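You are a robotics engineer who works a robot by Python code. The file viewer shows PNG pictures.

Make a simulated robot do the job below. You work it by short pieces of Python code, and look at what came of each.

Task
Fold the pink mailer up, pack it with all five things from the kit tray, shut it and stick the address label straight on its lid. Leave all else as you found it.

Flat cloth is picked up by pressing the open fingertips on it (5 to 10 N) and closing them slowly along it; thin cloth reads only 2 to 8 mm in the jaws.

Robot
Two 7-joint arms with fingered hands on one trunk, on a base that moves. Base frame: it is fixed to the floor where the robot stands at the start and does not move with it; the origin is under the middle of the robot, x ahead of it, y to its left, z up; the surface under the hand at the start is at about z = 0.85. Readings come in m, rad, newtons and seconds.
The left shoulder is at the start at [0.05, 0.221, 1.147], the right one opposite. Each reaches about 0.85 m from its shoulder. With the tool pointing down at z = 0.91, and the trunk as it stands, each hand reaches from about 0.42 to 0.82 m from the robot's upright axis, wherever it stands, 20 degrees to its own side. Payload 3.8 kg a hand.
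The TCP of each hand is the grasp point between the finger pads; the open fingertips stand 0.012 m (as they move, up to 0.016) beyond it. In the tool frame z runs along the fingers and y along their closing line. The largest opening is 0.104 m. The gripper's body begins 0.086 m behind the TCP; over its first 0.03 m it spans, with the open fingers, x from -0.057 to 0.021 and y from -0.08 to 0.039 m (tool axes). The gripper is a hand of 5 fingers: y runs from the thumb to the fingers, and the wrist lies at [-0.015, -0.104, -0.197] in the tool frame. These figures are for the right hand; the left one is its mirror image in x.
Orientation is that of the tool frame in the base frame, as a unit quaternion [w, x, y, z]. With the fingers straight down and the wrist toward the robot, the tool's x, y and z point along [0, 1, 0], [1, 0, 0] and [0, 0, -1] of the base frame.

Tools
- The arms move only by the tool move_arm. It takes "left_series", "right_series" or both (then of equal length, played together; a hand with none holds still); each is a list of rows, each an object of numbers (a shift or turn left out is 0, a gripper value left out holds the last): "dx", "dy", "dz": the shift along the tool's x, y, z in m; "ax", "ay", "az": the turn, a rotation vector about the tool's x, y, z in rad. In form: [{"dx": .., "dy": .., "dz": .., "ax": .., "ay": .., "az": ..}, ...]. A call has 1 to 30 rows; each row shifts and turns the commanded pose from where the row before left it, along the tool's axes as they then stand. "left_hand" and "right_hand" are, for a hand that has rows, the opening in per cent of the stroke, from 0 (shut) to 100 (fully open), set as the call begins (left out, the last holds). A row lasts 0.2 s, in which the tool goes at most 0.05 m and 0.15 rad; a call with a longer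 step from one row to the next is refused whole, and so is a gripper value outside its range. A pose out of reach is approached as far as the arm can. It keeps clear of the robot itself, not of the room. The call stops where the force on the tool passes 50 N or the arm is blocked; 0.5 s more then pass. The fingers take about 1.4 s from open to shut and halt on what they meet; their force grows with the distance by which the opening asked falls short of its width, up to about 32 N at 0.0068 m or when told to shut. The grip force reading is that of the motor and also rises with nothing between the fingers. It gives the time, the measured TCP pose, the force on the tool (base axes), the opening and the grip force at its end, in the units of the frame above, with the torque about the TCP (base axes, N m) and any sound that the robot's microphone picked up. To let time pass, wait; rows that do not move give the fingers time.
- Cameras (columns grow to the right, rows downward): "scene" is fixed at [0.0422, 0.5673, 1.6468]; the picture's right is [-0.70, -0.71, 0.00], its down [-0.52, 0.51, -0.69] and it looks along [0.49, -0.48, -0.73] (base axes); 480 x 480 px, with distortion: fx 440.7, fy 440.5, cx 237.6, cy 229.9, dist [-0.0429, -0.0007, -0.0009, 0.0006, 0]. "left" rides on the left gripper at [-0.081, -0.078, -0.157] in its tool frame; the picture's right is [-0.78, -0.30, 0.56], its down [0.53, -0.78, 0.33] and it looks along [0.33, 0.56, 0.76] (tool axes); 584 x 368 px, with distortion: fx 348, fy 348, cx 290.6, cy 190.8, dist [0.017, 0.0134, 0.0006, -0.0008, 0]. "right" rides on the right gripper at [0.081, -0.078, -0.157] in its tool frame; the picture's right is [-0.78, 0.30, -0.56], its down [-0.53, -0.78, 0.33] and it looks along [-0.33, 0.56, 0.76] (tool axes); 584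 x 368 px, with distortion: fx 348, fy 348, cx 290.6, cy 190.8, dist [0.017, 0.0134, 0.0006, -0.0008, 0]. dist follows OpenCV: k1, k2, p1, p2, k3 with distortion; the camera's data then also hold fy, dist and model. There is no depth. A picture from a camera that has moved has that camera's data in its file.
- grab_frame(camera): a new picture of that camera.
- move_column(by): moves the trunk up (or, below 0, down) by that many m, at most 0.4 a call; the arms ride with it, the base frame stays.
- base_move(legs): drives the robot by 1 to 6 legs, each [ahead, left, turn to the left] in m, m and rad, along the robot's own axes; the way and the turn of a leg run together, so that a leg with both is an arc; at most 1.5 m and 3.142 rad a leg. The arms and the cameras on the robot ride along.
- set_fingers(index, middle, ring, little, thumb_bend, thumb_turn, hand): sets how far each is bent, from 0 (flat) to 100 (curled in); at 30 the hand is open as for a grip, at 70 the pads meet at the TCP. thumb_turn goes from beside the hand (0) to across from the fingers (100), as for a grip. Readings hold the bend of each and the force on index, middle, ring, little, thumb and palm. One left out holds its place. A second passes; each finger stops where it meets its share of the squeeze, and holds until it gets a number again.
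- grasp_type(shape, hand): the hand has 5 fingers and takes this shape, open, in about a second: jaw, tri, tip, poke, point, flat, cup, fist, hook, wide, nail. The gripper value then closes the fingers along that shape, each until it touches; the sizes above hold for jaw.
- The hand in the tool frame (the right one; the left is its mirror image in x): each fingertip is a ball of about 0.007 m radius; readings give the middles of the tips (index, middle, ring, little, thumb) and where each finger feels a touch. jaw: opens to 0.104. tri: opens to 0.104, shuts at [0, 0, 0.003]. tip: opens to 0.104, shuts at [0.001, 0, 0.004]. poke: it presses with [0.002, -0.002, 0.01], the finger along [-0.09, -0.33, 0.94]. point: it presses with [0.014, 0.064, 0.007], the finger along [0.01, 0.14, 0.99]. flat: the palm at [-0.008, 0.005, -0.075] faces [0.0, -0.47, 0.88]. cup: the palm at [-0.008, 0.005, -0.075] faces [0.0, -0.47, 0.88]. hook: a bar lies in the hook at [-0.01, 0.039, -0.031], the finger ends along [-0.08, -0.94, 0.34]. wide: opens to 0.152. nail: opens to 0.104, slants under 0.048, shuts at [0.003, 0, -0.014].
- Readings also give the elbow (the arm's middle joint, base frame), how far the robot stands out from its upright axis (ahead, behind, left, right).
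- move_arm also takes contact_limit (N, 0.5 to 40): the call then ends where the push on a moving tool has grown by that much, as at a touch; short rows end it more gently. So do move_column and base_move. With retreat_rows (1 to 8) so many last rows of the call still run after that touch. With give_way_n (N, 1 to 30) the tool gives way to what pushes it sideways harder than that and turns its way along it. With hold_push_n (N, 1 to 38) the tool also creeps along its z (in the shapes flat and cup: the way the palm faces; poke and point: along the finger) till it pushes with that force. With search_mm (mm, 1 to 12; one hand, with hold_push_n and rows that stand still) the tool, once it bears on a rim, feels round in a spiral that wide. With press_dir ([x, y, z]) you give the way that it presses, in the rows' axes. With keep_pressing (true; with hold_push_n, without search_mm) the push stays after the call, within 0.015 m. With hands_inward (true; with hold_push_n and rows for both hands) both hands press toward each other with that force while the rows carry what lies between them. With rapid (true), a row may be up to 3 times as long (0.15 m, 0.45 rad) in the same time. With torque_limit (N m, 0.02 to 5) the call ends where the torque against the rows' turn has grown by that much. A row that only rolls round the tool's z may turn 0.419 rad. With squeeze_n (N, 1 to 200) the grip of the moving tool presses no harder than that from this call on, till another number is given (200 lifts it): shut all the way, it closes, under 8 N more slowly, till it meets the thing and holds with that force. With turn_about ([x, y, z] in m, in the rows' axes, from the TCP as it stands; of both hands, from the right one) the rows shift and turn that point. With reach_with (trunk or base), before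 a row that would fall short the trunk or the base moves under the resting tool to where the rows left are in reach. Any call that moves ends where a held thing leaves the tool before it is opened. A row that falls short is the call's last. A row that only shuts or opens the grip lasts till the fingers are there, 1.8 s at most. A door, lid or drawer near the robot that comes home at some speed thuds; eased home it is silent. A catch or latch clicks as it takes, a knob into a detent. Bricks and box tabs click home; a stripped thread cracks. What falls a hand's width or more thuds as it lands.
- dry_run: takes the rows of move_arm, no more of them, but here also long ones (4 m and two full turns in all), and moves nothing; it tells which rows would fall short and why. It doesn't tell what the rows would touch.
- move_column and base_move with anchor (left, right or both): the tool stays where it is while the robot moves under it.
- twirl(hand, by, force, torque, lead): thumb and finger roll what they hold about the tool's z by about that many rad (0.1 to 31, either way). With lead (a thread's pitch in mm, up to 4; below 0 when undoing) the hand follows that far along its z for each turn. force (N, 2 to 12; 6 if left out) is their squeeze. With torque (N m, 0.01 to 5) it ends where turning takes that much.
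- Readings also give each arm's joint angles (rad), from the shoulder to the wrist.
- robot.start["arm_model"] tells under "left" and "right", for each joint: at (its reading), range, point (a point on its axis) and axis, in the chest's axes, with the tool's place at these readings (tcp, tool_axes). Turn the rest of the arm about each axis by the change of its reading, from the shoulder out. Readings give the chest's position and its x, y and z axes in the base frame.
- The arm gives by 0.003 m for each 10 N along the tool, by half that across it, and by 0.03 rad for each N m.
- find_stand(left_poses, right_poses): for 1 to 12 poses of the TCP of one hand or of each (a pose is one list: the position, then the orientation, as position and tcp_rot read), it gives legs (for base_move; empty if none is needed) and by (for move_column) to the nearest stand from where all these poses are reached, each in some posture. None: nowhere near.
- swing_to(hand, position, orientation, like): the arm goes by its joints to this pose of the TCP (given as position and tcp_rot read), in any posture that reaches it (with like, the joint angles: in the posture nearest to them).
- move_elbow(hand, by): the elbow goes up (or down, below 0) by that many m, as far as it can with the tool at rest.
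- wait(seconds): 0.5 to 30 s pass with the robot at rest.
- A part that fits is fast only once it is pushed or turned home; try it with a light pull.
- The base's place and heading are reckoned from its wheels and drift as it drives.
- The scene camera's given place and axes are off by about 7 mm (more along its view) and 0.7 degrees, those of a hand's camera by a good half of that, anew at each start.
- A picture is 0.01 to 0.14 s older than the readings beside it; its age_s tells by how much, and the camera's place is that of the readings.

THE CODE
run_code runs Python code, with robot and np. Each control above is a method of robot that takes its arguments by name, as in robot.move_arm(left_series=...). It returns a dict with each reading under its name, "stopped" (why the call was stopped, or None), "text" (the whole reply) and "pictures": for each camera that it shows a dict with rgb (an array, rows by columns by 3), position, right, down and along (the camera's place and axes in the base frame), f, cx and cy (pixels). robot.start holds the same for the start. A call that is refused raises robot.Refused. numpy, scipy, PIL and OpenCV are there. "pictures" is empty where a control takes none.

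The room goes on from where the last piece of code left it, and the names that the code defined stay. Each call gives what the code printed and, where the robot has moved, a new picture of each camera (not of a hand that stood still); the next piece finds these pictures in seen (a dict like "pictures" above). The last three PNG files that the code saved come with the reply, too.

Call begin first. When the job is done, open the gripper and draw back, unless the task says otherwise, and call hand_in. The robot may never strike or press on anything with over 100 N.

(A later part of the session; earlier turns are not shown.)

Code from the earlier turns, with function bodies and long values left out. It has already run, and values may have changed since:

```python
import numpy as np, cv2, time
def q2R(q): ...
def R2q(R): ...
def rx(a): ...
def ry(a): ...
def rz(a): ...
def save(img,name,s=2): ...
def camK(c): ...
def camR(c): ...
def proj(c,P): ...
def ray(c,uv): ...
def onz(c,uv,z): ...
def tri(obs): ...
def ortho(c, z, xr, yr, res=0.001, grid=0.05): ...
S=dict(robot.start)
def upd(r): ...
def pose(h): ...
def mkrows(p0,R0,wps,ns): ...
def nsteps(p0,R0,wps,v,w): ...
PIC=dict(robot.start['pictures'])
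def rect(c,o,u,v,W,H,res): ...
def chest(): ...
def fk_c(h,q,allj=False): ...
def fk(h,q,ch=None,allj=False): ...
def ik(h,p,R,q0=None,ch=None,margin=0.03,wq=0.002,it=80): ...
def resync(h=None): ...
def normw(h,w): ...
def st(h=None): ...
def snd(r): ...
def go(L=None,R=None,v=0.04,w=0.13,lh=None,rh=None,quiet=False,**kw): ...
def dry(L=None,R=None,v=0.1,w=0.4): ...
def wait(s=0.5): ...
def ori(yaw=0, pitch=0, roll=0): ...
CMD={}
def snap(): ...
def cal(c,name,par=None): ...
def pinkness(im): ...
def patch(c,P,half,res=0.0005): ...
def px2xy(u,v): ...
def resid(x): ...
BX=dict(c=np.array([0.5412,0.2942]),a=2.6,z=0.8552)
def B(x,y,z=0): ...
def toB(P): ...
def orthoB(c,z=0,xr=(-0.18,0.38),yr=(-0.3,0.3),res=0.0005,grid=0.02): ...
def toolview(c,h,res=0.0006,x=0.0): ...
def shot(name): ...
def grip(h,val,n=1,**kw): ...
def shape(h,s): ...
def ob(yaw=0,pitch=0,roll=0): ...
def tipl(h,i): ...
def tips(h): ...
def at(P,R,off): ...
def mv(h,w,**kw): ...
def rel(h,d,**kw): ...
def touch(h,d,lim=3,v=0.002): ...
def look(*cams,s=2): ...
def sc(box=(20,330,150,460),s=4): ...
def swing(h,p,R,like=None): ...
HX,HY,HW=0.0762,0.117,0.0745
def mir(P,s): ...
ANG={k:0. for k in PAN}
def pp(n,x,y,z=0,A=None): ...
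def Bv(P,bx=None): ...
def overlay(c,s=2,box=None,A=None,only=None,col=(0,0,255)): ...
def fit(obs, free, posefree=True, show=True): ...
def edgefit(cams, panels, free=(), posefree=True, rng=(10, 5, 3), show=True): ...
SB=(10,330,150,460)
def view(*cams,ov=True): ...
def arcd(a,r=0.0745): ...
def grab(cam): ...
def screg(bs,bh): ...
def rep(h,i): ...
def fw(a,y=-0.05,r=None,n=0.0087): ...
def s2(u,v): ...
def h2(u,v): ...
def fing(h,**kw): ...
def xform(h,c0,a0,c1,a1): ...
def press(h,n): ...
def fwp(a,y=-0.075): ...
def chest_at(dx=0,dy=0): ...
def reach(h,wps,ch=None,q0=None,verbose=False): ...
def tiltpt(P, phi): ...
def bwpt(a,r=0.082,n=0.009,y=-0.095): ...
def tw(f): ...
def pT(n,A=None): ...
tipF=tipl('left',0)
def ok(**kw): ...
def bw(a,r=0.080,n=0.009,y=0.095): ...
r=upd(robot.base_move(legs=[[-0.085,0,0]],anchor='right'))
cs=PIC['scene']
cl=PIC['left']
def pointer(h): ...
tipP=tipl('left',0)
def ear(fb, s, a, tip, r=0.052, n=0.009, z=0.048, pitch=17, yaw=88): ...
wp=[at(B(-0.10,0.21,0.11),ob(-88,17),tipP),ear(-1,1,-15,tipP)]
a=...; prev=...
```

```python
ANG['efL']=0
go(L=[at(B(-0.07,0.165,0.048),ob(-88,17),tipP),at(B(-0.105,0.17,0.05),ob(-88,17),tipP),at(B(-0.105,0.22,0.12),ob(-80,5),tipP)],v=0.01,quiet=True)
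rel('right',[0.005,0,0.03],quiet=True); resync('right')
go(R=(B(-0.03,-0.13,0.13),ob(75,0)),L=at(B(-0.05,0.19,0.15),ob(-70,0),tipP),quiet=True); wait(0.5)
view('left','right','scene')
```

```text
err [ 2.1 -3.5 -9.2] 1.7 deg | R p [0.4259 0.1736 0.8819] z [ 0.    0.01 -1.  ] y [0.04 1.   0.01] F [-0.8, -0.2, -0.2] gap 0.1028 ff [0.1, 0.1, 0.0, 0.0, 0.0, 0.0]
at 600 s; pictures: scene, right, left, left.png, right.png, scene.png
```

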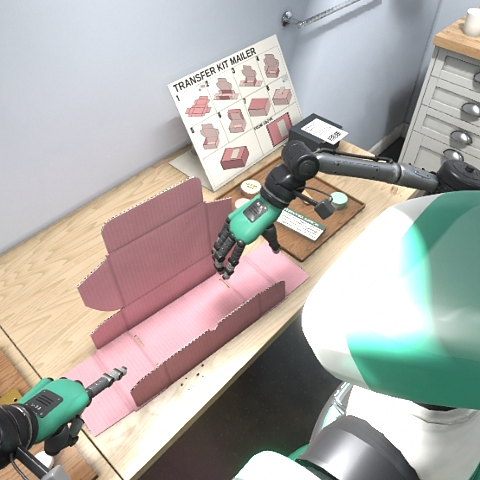

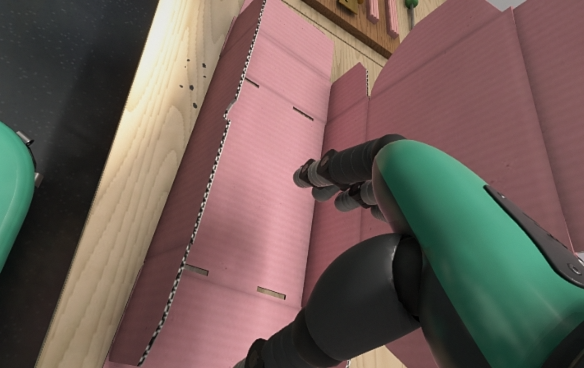

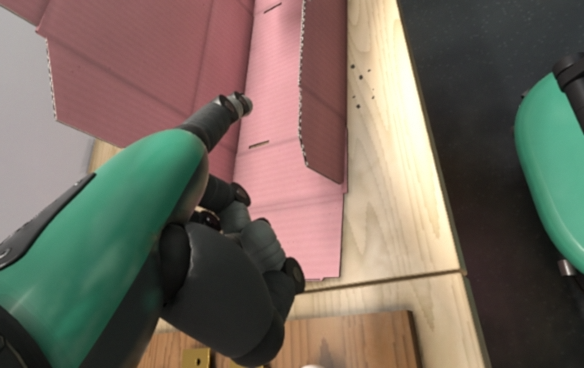

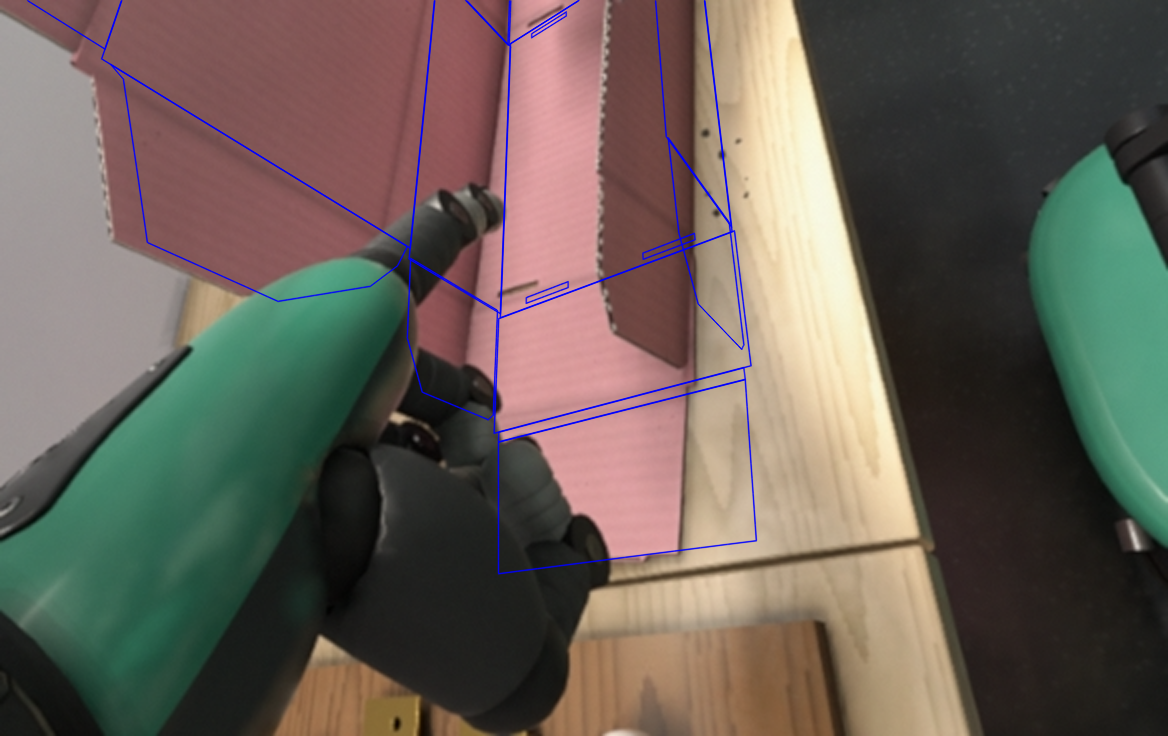

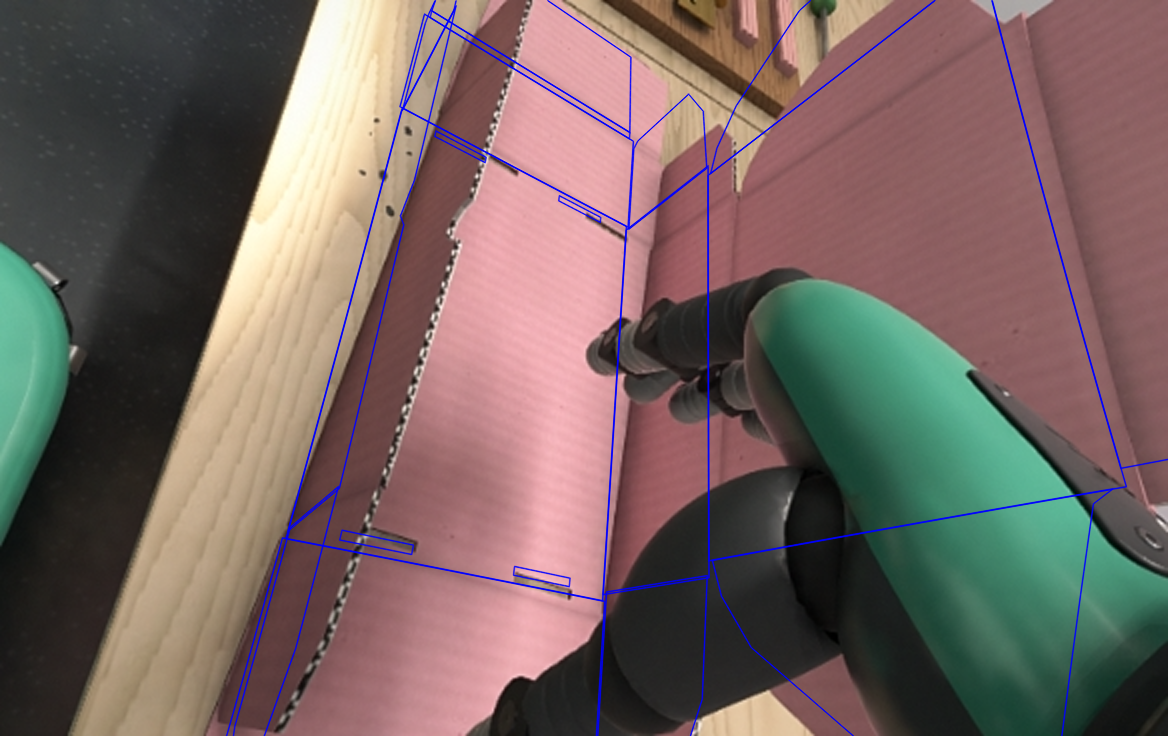

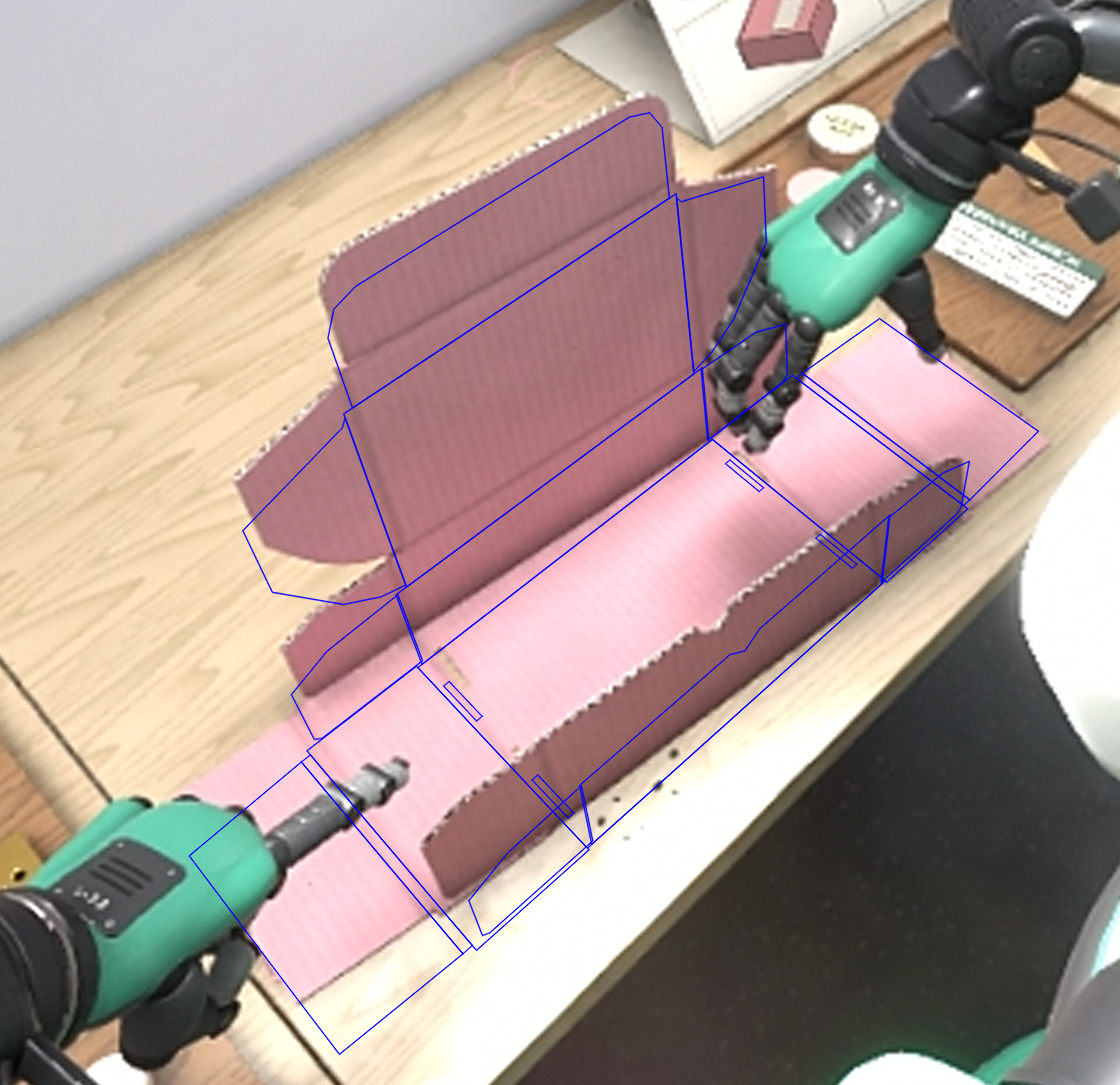

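```python
cs=PIC['scene']; cl=PIC['left']; cr=PIC['right']
fit([(cs,'lid',.3,.107,*s2(340,368)),(cs,'lid',.3,-.107,*s2(680,180)),(cl,'lid',.3,.107,*h2(73,64)),(cr,'lid',.15,.107,*h2(738,196)),(cr,'lid',.3,.107,*h2(1024,14)),(cr,'base',.056,-.1115,*h2(571,594)),(cr,'base',.056,.1115,*h2(626,237)),(cl,'base',.056,.1115,*h2(498,293)),(cs,'iL',-.0705,.271,*s2(300,1003)),(cs,'iR',-.0705,-.271,*s2(1049,439)),(cs,'efL',-.132,.186,*s2(423,848)),(cl,'efL',-.132,.186,*h2(613,330)),(cs,'front',-.151,.011,*s2(697,627)),(cr,'front',-.151,-.011,*h2(457,241))],['front','back','lid','efL'])
def hold(h,x,y,yaw,n=22):
    p,R=CMD[h]; Rh=ob(yaw,1)
    mv(h,[(B(x,y,max(0.11,toB(p)[2])),Rh),(B(x,y,0.026),Rh)],quiet=True)
    touch(h,[0,0,-0.022],lim=3); press(h,n)
hold('right',-0.005,-0.04,90)
def ear(fb,s,a,tip,r=0.057,n=0.009,z=0.018,pitch=2):
    aa=np.radians(a); yaw=np.interp(a,[0,70],[74 if fb<0 else 100,88])
    x=fb*(HX+0.001-r*np.sin(aa)+n*np.cos(aa)); y=s*(0.113+r*np.cos(aa)+n*np.sin(aa))
    return at(B(x,y,z),ob(-s*yaw,pitch),tip)
wp=[at(B(-0.10,0.19,0.11),ob(-74,2),tipP),ear(-1,1,-15,tipP)]
ok(L=wp+[ear(-1,1,a,tipP) for a in (30,60,90,122)])
go(L=wp,v=0.025,quiet=True); wait(0.5); rep('left',0)
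prev=-15
for a in (20,40,60):
    go(L=[ear(-1,1,b,tipP) for b in np.linspace(prev+7,a,4)],v=0.008,quiet=True); wait(0.5); print(a,end=' '); rep('left',0); prev=a
    if np.linalg.norm(S['left_mean force'])>5: break
ANG['efL']=a; view('scene')
```

```text
BX {'c': array([0.4634, 0.2833]), 'a': np.float64(-3.7235633373268655), 'z': 0.8525} {'front': np.float64(96.3), 'back': np.float64(88.8), 'lid': np.float64(-1.7), 'efL': np.float64(4.4)} res [2.7 0.6 3.4 4.5 2.3 2.2 2.8 3.1 1.1 1.1 1.4 2.1 0.9 1.4]
STOPPED: stopped in row 10 (right hand): the force on the tool changed by as mu
 err [1.9 1.2 8.3] 0.4 deg | R p [0.4577 0.2449 0.8648] z [ 0.    0.02 -1.  ] y [0.07 1.   0.02] F [0.4, -0.2, 0.4] gap 0.1036 ff [0.0, 0.1, 0.1, 0.0, 0.1, 0.0]
R p [0.4572 0.2434 0.8615] z [ 0.02  0.04 -1.  ] y [0.07 1.   0.04] F [-0.9, -6.2, 24.0] gap 0.0971 ff [0.1, 15.8, 0.0, 0.0, 7.9, 0.0]
L ball [-100.1  163.8   16.8] touch None F [-0.1  0.2 -0.2] [0.0, 0.0, 0.1, 0.0, 0.0, 0.0]
20 L ball [-66.1 169.5  16.8] touch [-61.2 162.2  17.5] F [-4.8  1.8  0.4] [4.0, 0.1, 0.0, 0.0, 0.0, 0.1]
at 612 s; pictures: scene, right, left, scene.png
```

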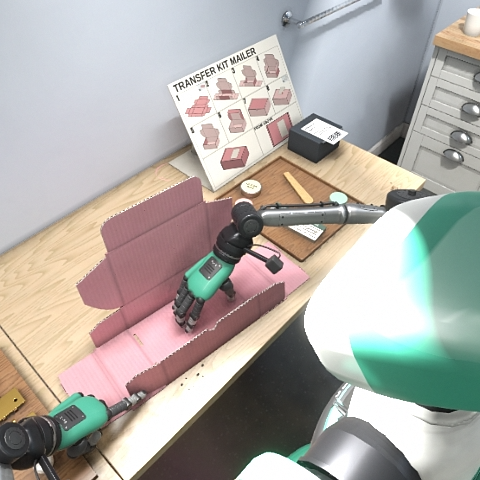

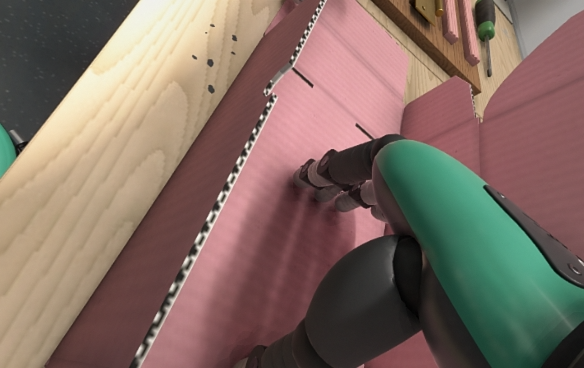

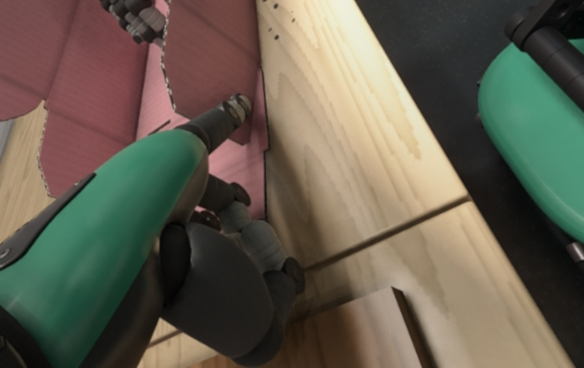

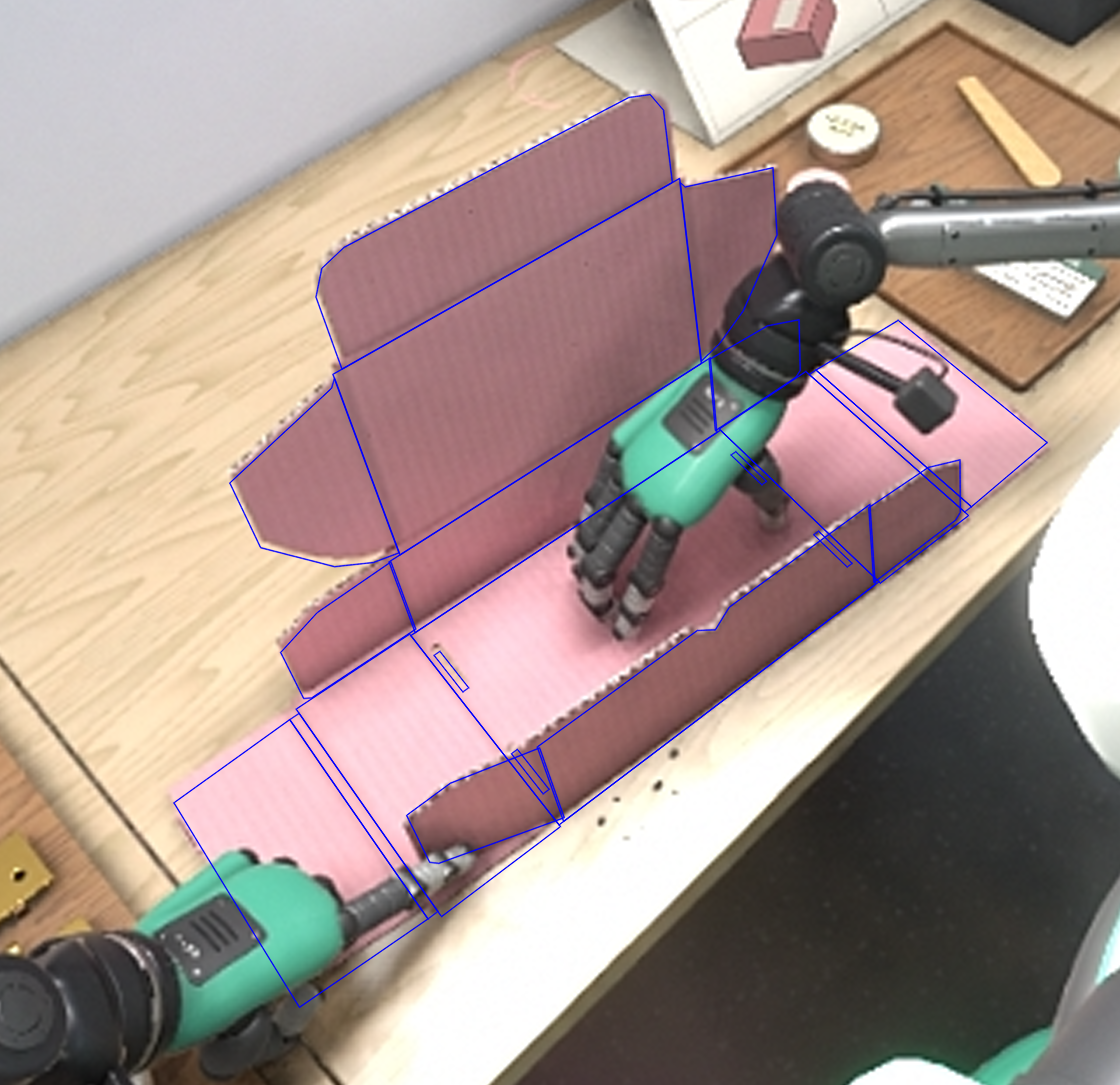

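```python
for a in (35,50,70,90,105,122):
    go(L=[ear(-1,1,b,tipP) for b in np.linspace(prev+5,a,3)],v=0.008,quiet=True); wait(0.5); print(a,end=' '); rep('left',0); prev=a
    if np.linalg.norm(S['left_mean force'])>8: break
ANG['efL']=a; save(overlay(grab('scene'),3.5,SB),'a.png',1)
```

```text
35 L ball [-60.7 162.3  23.4] touch [-56.5 155.5  23.8] F [-10.2   2.2   5.5] [11.0, 0.0, 0.0, 0.0, 0.0, 0.1]
at 616 s; pictures: scene, left, a.png
```

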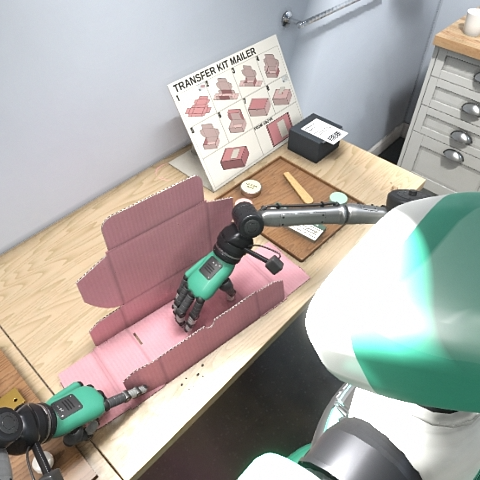

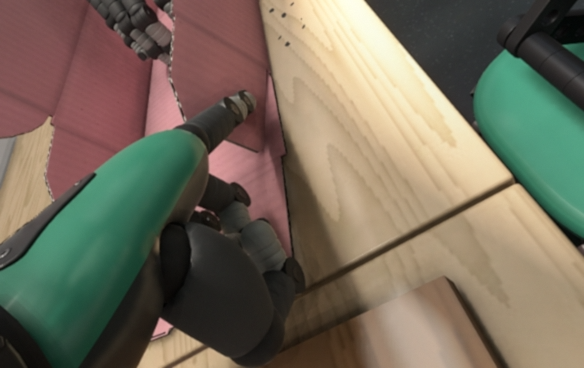

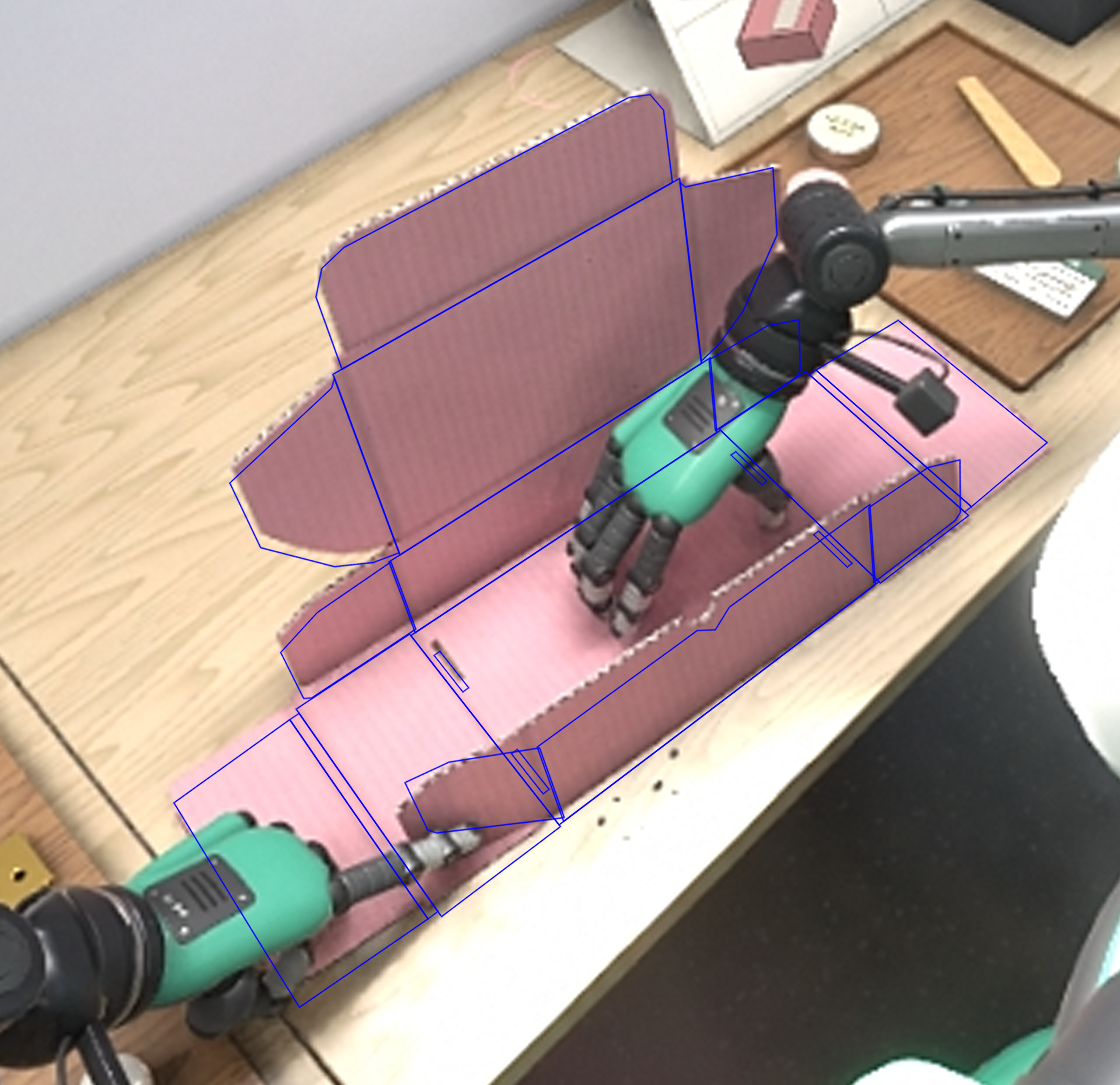

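```python
go(L=[ear(-1,1,b,tipP) for b in (20,5,-20)]+[at(B(-0.11,0.22,0.09),ob(-74,2),tipP)],v=0.012,quiet=True)
rel('right',[0,0,0.03],quiet=True); resync('right')
go(R=[(B(-0.005,-0.04,0.12),ob(90,0)),(B(-0.07,-0.02,0.13),ob(0,4))],rh=40,quiet=True); wait(0.5)
ANG['efL']=10; ANG['front']=98
view('left','right')
```

```text
err [  0.9   1.9 -11.6] 1.7 deg | R p [0.4581 0.2453 0.8799] z [ 0.    0.01 -1.  ] y [0.07 1.   0.01] F [0.3, -0.5, -0.1] gap 0.0991 ff [0.0, 0.0, 0.1, 0.0, 0.1, 0.0]
at 627 s; pictures: scene, right, left, left.png, right.png
```

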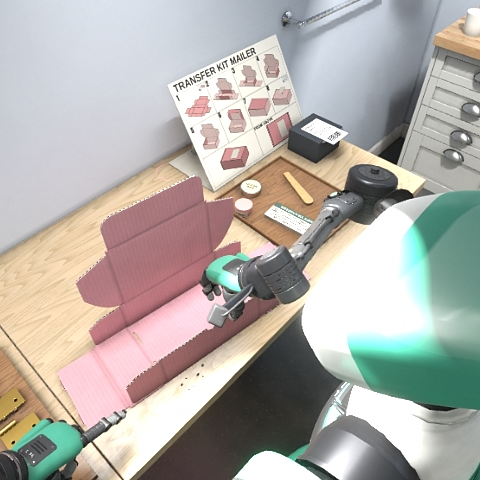

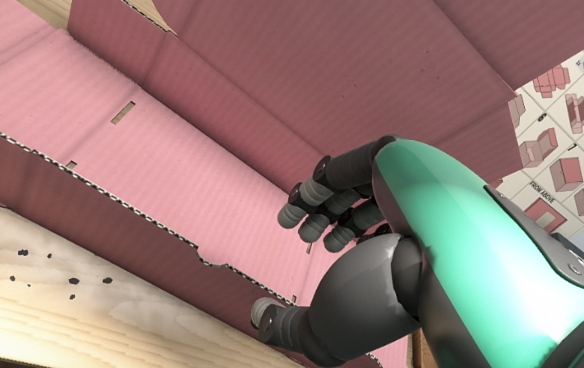

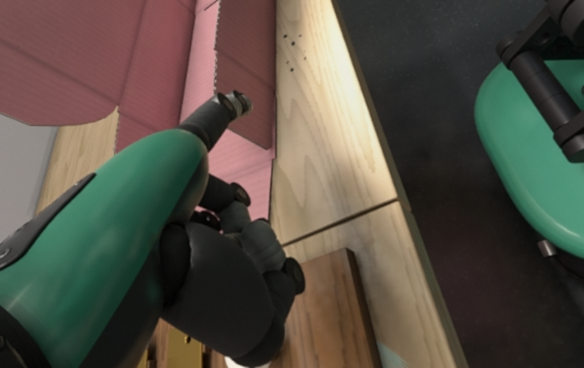

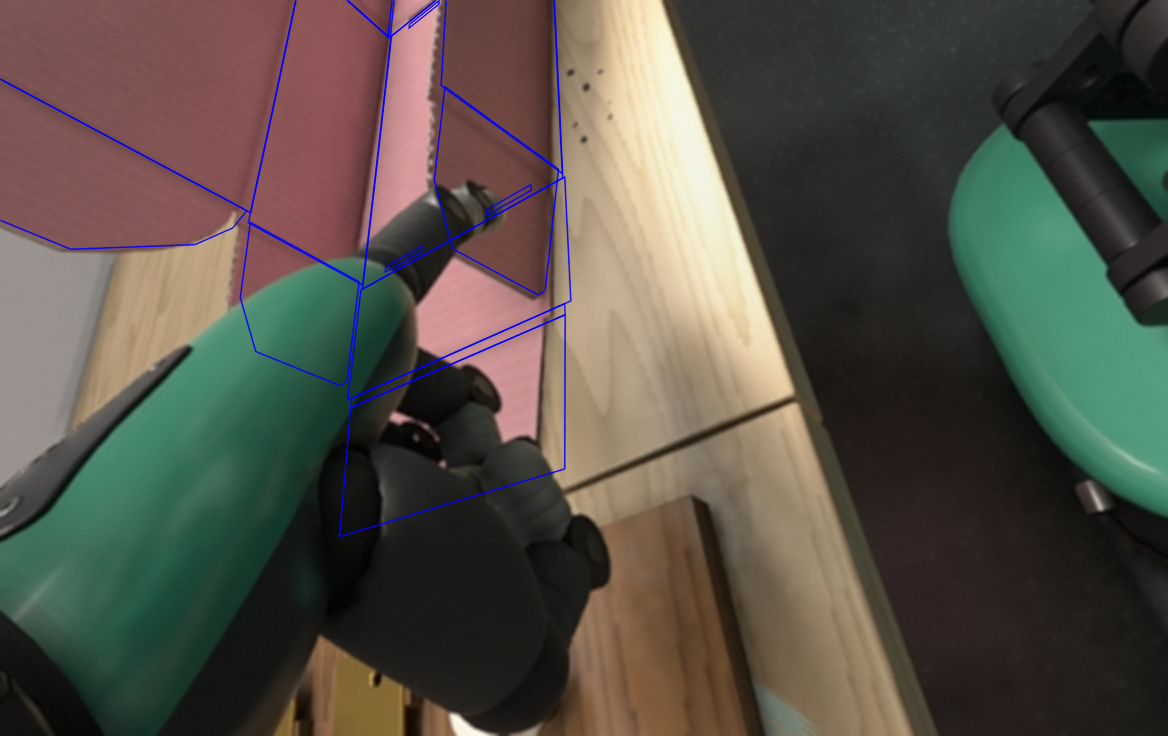

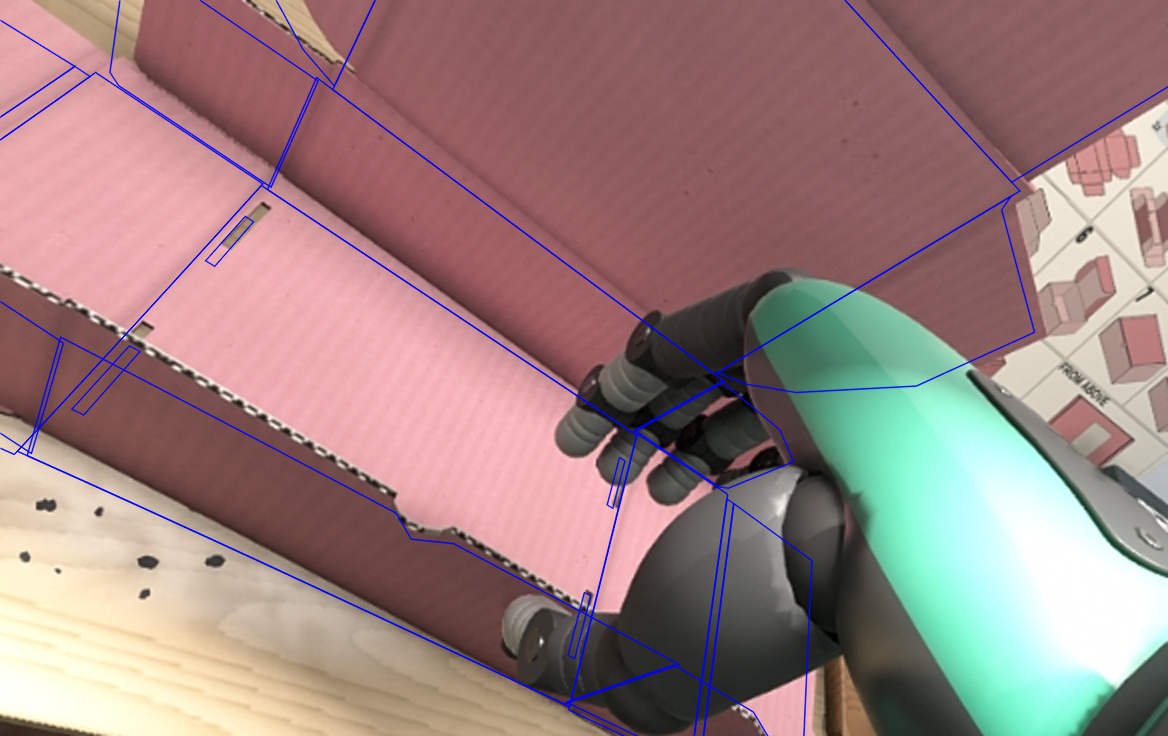

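```python
cr=PIC['right']; cl=PIC['left']; ANG['efL']=5
fit([(cr,'base',.056,.1115,*h2(266,206)),(cr,'base',-.025,.1115,*h2(148,325)),(cr,'lid',.15,.107,*h2(354,71)),(cr,'front',-.151,.011,*h2(394,493)),(cr,'front',-.151,-.011,*h2(455,530)),(cr,'lid',.3,-.107,*h2(1035,190)),(cl,'lid',.15,.107,*h2(236,213)),(cr,'sL',.0775,.192,*h2(124,57))],['front','back','lid'])
def pinchfront(h,y,depth=0.018,sq=16,pitch=2):
    G=pp('front',-HX-(0.0745-depth),y,-0.0008)
    mv(h,[(B(*(G+[0,0,0.05])),ob(0,pitch)),(B(*G),ob(0,pitch))],v=0.02,quiet=True)
    grip(h,0,n=3,squeeze_n=sq); wait(1.0); st(h); return G
G=pinchfront('right',0.055)
c1=np.array([0.475,0.293]); a1=2.0
p,R=xform('right',BX['c'],BX['a'],c1,a1)
go(R=[(CMD['right'][0]+[0,0,0.001],None),(p+[0,0,0.001],R)],v=0.004,w=0.02); BX['c']=c1; BX['a']=a1
wait(0.5); cs=grab('scene'); edgefit([cs],['iL','iR','sL','sR'],rng=(10,5,3)); view('scene','right')
```

```text
BX {'c': array([0.4709, 0.2829]), 'a': np.float64(-5.87805806710784), 'z': 0.8525} {'front': np.float64(95.8), 'back': np.float64(86.8), 'lid': np.float64(2.0)} res [0.4 1.6 3.  1.  2.2 5.8 2.9 1.9]
R p [0.4047 0.3459 0.9085] z [ 0.03 -0.   -1.  ] y [ 0.99 -0.1   0.03] F [0.3, 1.9, 0.1] gap 0.0 ff [9.0, 2.1, 2.3, 1.3, 15.2, 0.0]
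 err [-0.1 -0.7 -0.5] 0.3 deg | R p [0.4018 0.3448 0.9093] z [ 0.03  0.   -1.  ] y [1.   0.03 0.03] F [0.1, -0.3, 0.2] gap 0.0 ff [10.5, 2.2, 0.7, 0.3, 13.5, 0.0]
BX {'c': array([0.4686, 0.2856]), 'a': np.float64(-5.156771850309517), 'z': 0.8525} {} n 64 med 0.4
at 635 s; pictures: scene, right, scene.png, right.png
```

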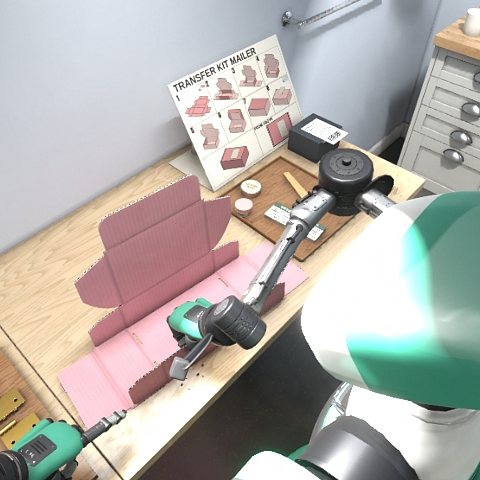

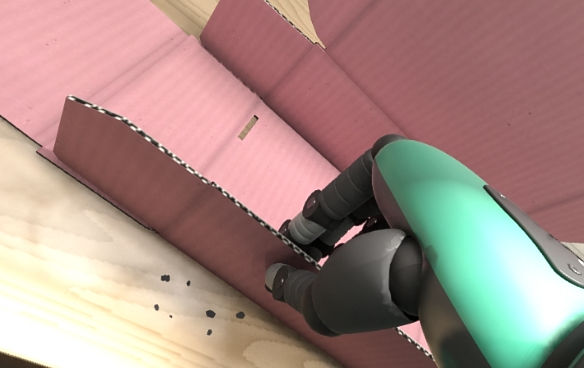

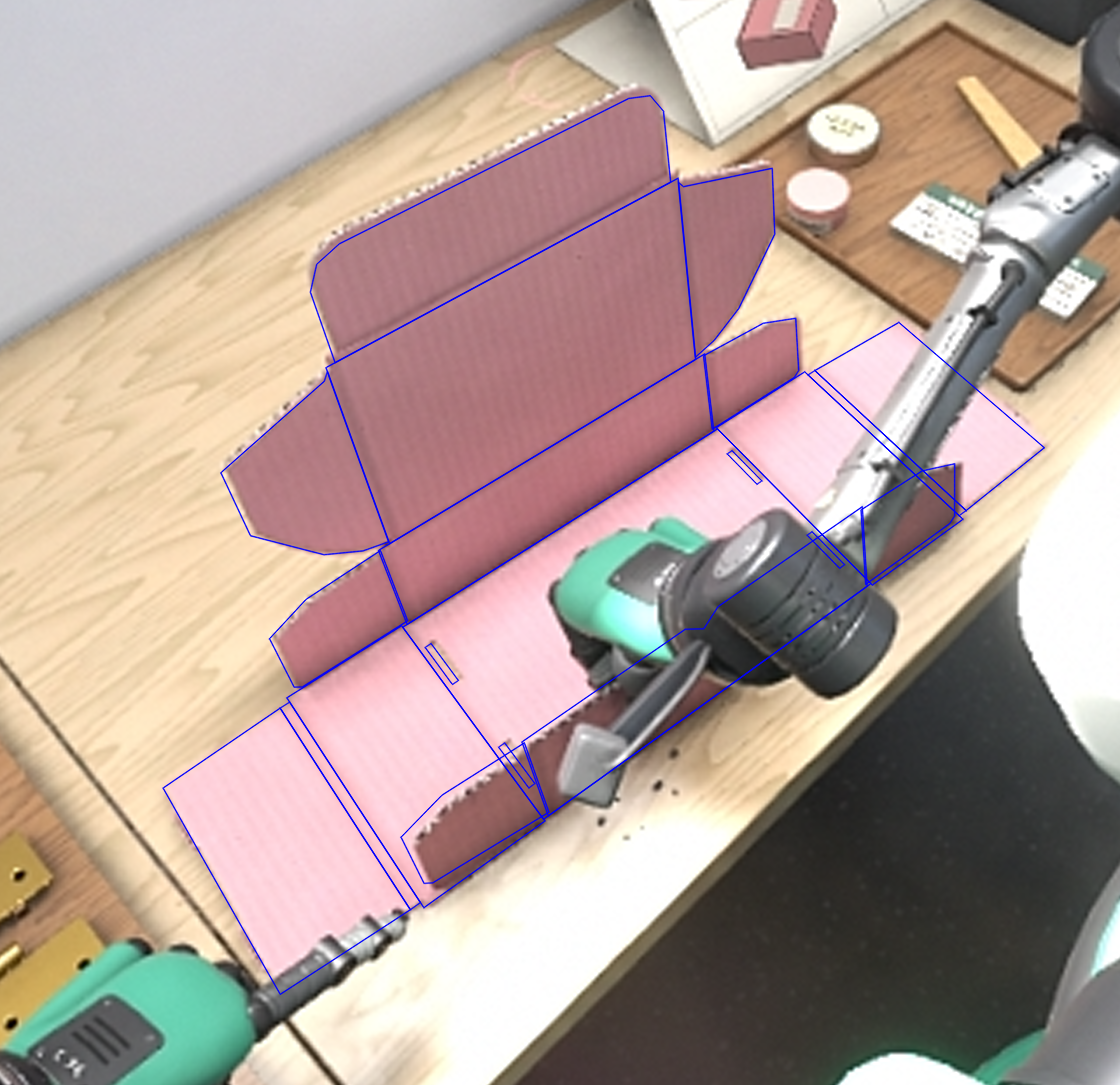

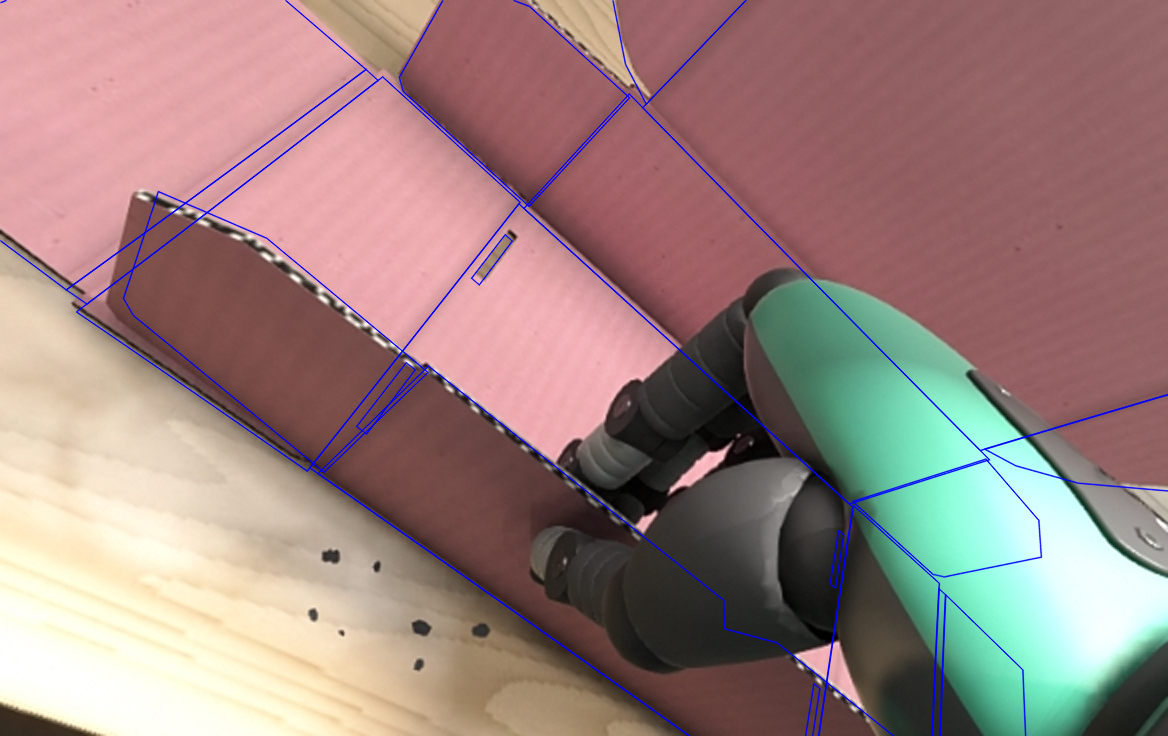

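```python
BX.update(c=np.array([0.4692,0.2850]),a=-5.3); ANG['efL']=2
grip('right',0,n=2,squeeze_n=30)
p,R=CMD['right']; go(R=(p,ob(0,2)),w=0.03,quiet=True)
touch('right',[0,0,-0.004],lim=6,v=0.001)
rel('right',[0,0,-0.003],v=0.001,quiet=True); wait(0.5); rep('right',4)
x=toB(pose('right')[0])[0]; print(x)
rel('right',[-0.083-x,0,0],v=0.002,quiet=True); wait(0.5); rep('right',4)
ANG['front']=84
def ear(fb,s,a,tip,r=0.057,n=0.009,z=0.036,pitch=8,x0=0.004):
    aa=np.radians(a); yaw=np.interp(a,[0,70],[74 if fb<0 else 100,88])
    x=fb*(HX+x0-r*np.sin(aa)+n*np.cos(aa)); y=s*(0.113+r*np.cos(aa)+n*np.sin(aa))
    return at(B(x,y,z),ob(-s*yaw,pitch),tip)
go(L=ear(-1,1,-15,tipP),v=0.02,quiet=True)
prev=-15
for a in (15,30,45,60):
    go(L=[ear(-1,1,b,tipP) for b in np.linspace(prev+5,a,3)],v=0.008,quiet=True); wait(0.5); print(a,end=' '); rep('left',0); prev=a
    if np.linalg.norm(S['left_mean force'])>7: break
rep('right',4)
ANG['efL']=a; view('right')
```

```text
err [0.3 1.4 0.8] 0.3 deg | R p [0.4022 0.3469 0.9066] z [ 0.04 -0.   -1.  ] y [ 1.   -0.09  0.04] F [0.6, 0.8, 4.9] gap 0.0 ff [17.5, 6.5, 3.3, 2.6, 30.1, 0.0]
 err [0.9 0.5 5.1] 0.5 deg | R p [0.4028 0.346  0.9079] z [ 0.04  0.   -1.  ] y [ 1.   -0.09  0.04] F [-0.4, 0.3, 13.2] gap 0.0 ff [18.1, 6.6, 2.8, 2.8, 31.2, 0.0]
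R ball [-80.7  55.3  52.5] touch [-75.7  53.9  52.1] F [-0.4  0.1 13.6] [18.1, 6.5, 2.7, 3.0, 31.1, 0.0]
-0.07175072579369653
 err [2.1 0.5 4.4] 0.5 deg | R p [0.3928 0.347  0.9072] z [ 0.04  0.   -1.  ] y [ 0.99 -0.09  0.04] F [2.3, 2.8, 9.3] gap 0.0 ff [21.2, 6.6, 2.5, 0.7, 28.4, 0.1]
R ball [-90.8  55.5  51.5] touch [-86.7  55.2  52.6] F [1.  3.1 9.4] [21.4, 6.6, 2.6, 0.8, 28.6, 0.1]
15 L ball [-73.2 169.3  35.1] touch [-68.4 162.8  36.1] F [-1.  -0.3 -0.4] [0.9, 0.0, 0.0, 0.0, 0.1, 0.0]
30 L ball [-65.4 162.1  40.7] touch [-59.8 154.3  41.5] F [-0.8  0.7 -0.4] [1.2, 0.0, 0.1, 0.0, 0.0, 0.0]
45 L ball [-35.4 160.2  35.7] touch [-30.3 153.2  35.8] F [-0.4  0.6 -0. ] [0.8, 0.1, 0.1, 0.1, 0.1, 0.0]
60 L ball [-41.9 147.5  39.6] touch [-38.7 140.1  41.5] F [-0.1  0.5 -0.1] [1.0, 0.0, 0.0, 0.1, 0.1, 0.0]
R ball [-91.   55.5  51.4] touch [-85.9  55.2  51.6] F [1.2 3.3 9.6] [19.5, 7.1, 3.4, 0.3, 27.5, 0.0]
at 651 s; pictures: scene, right, left, right.png
```

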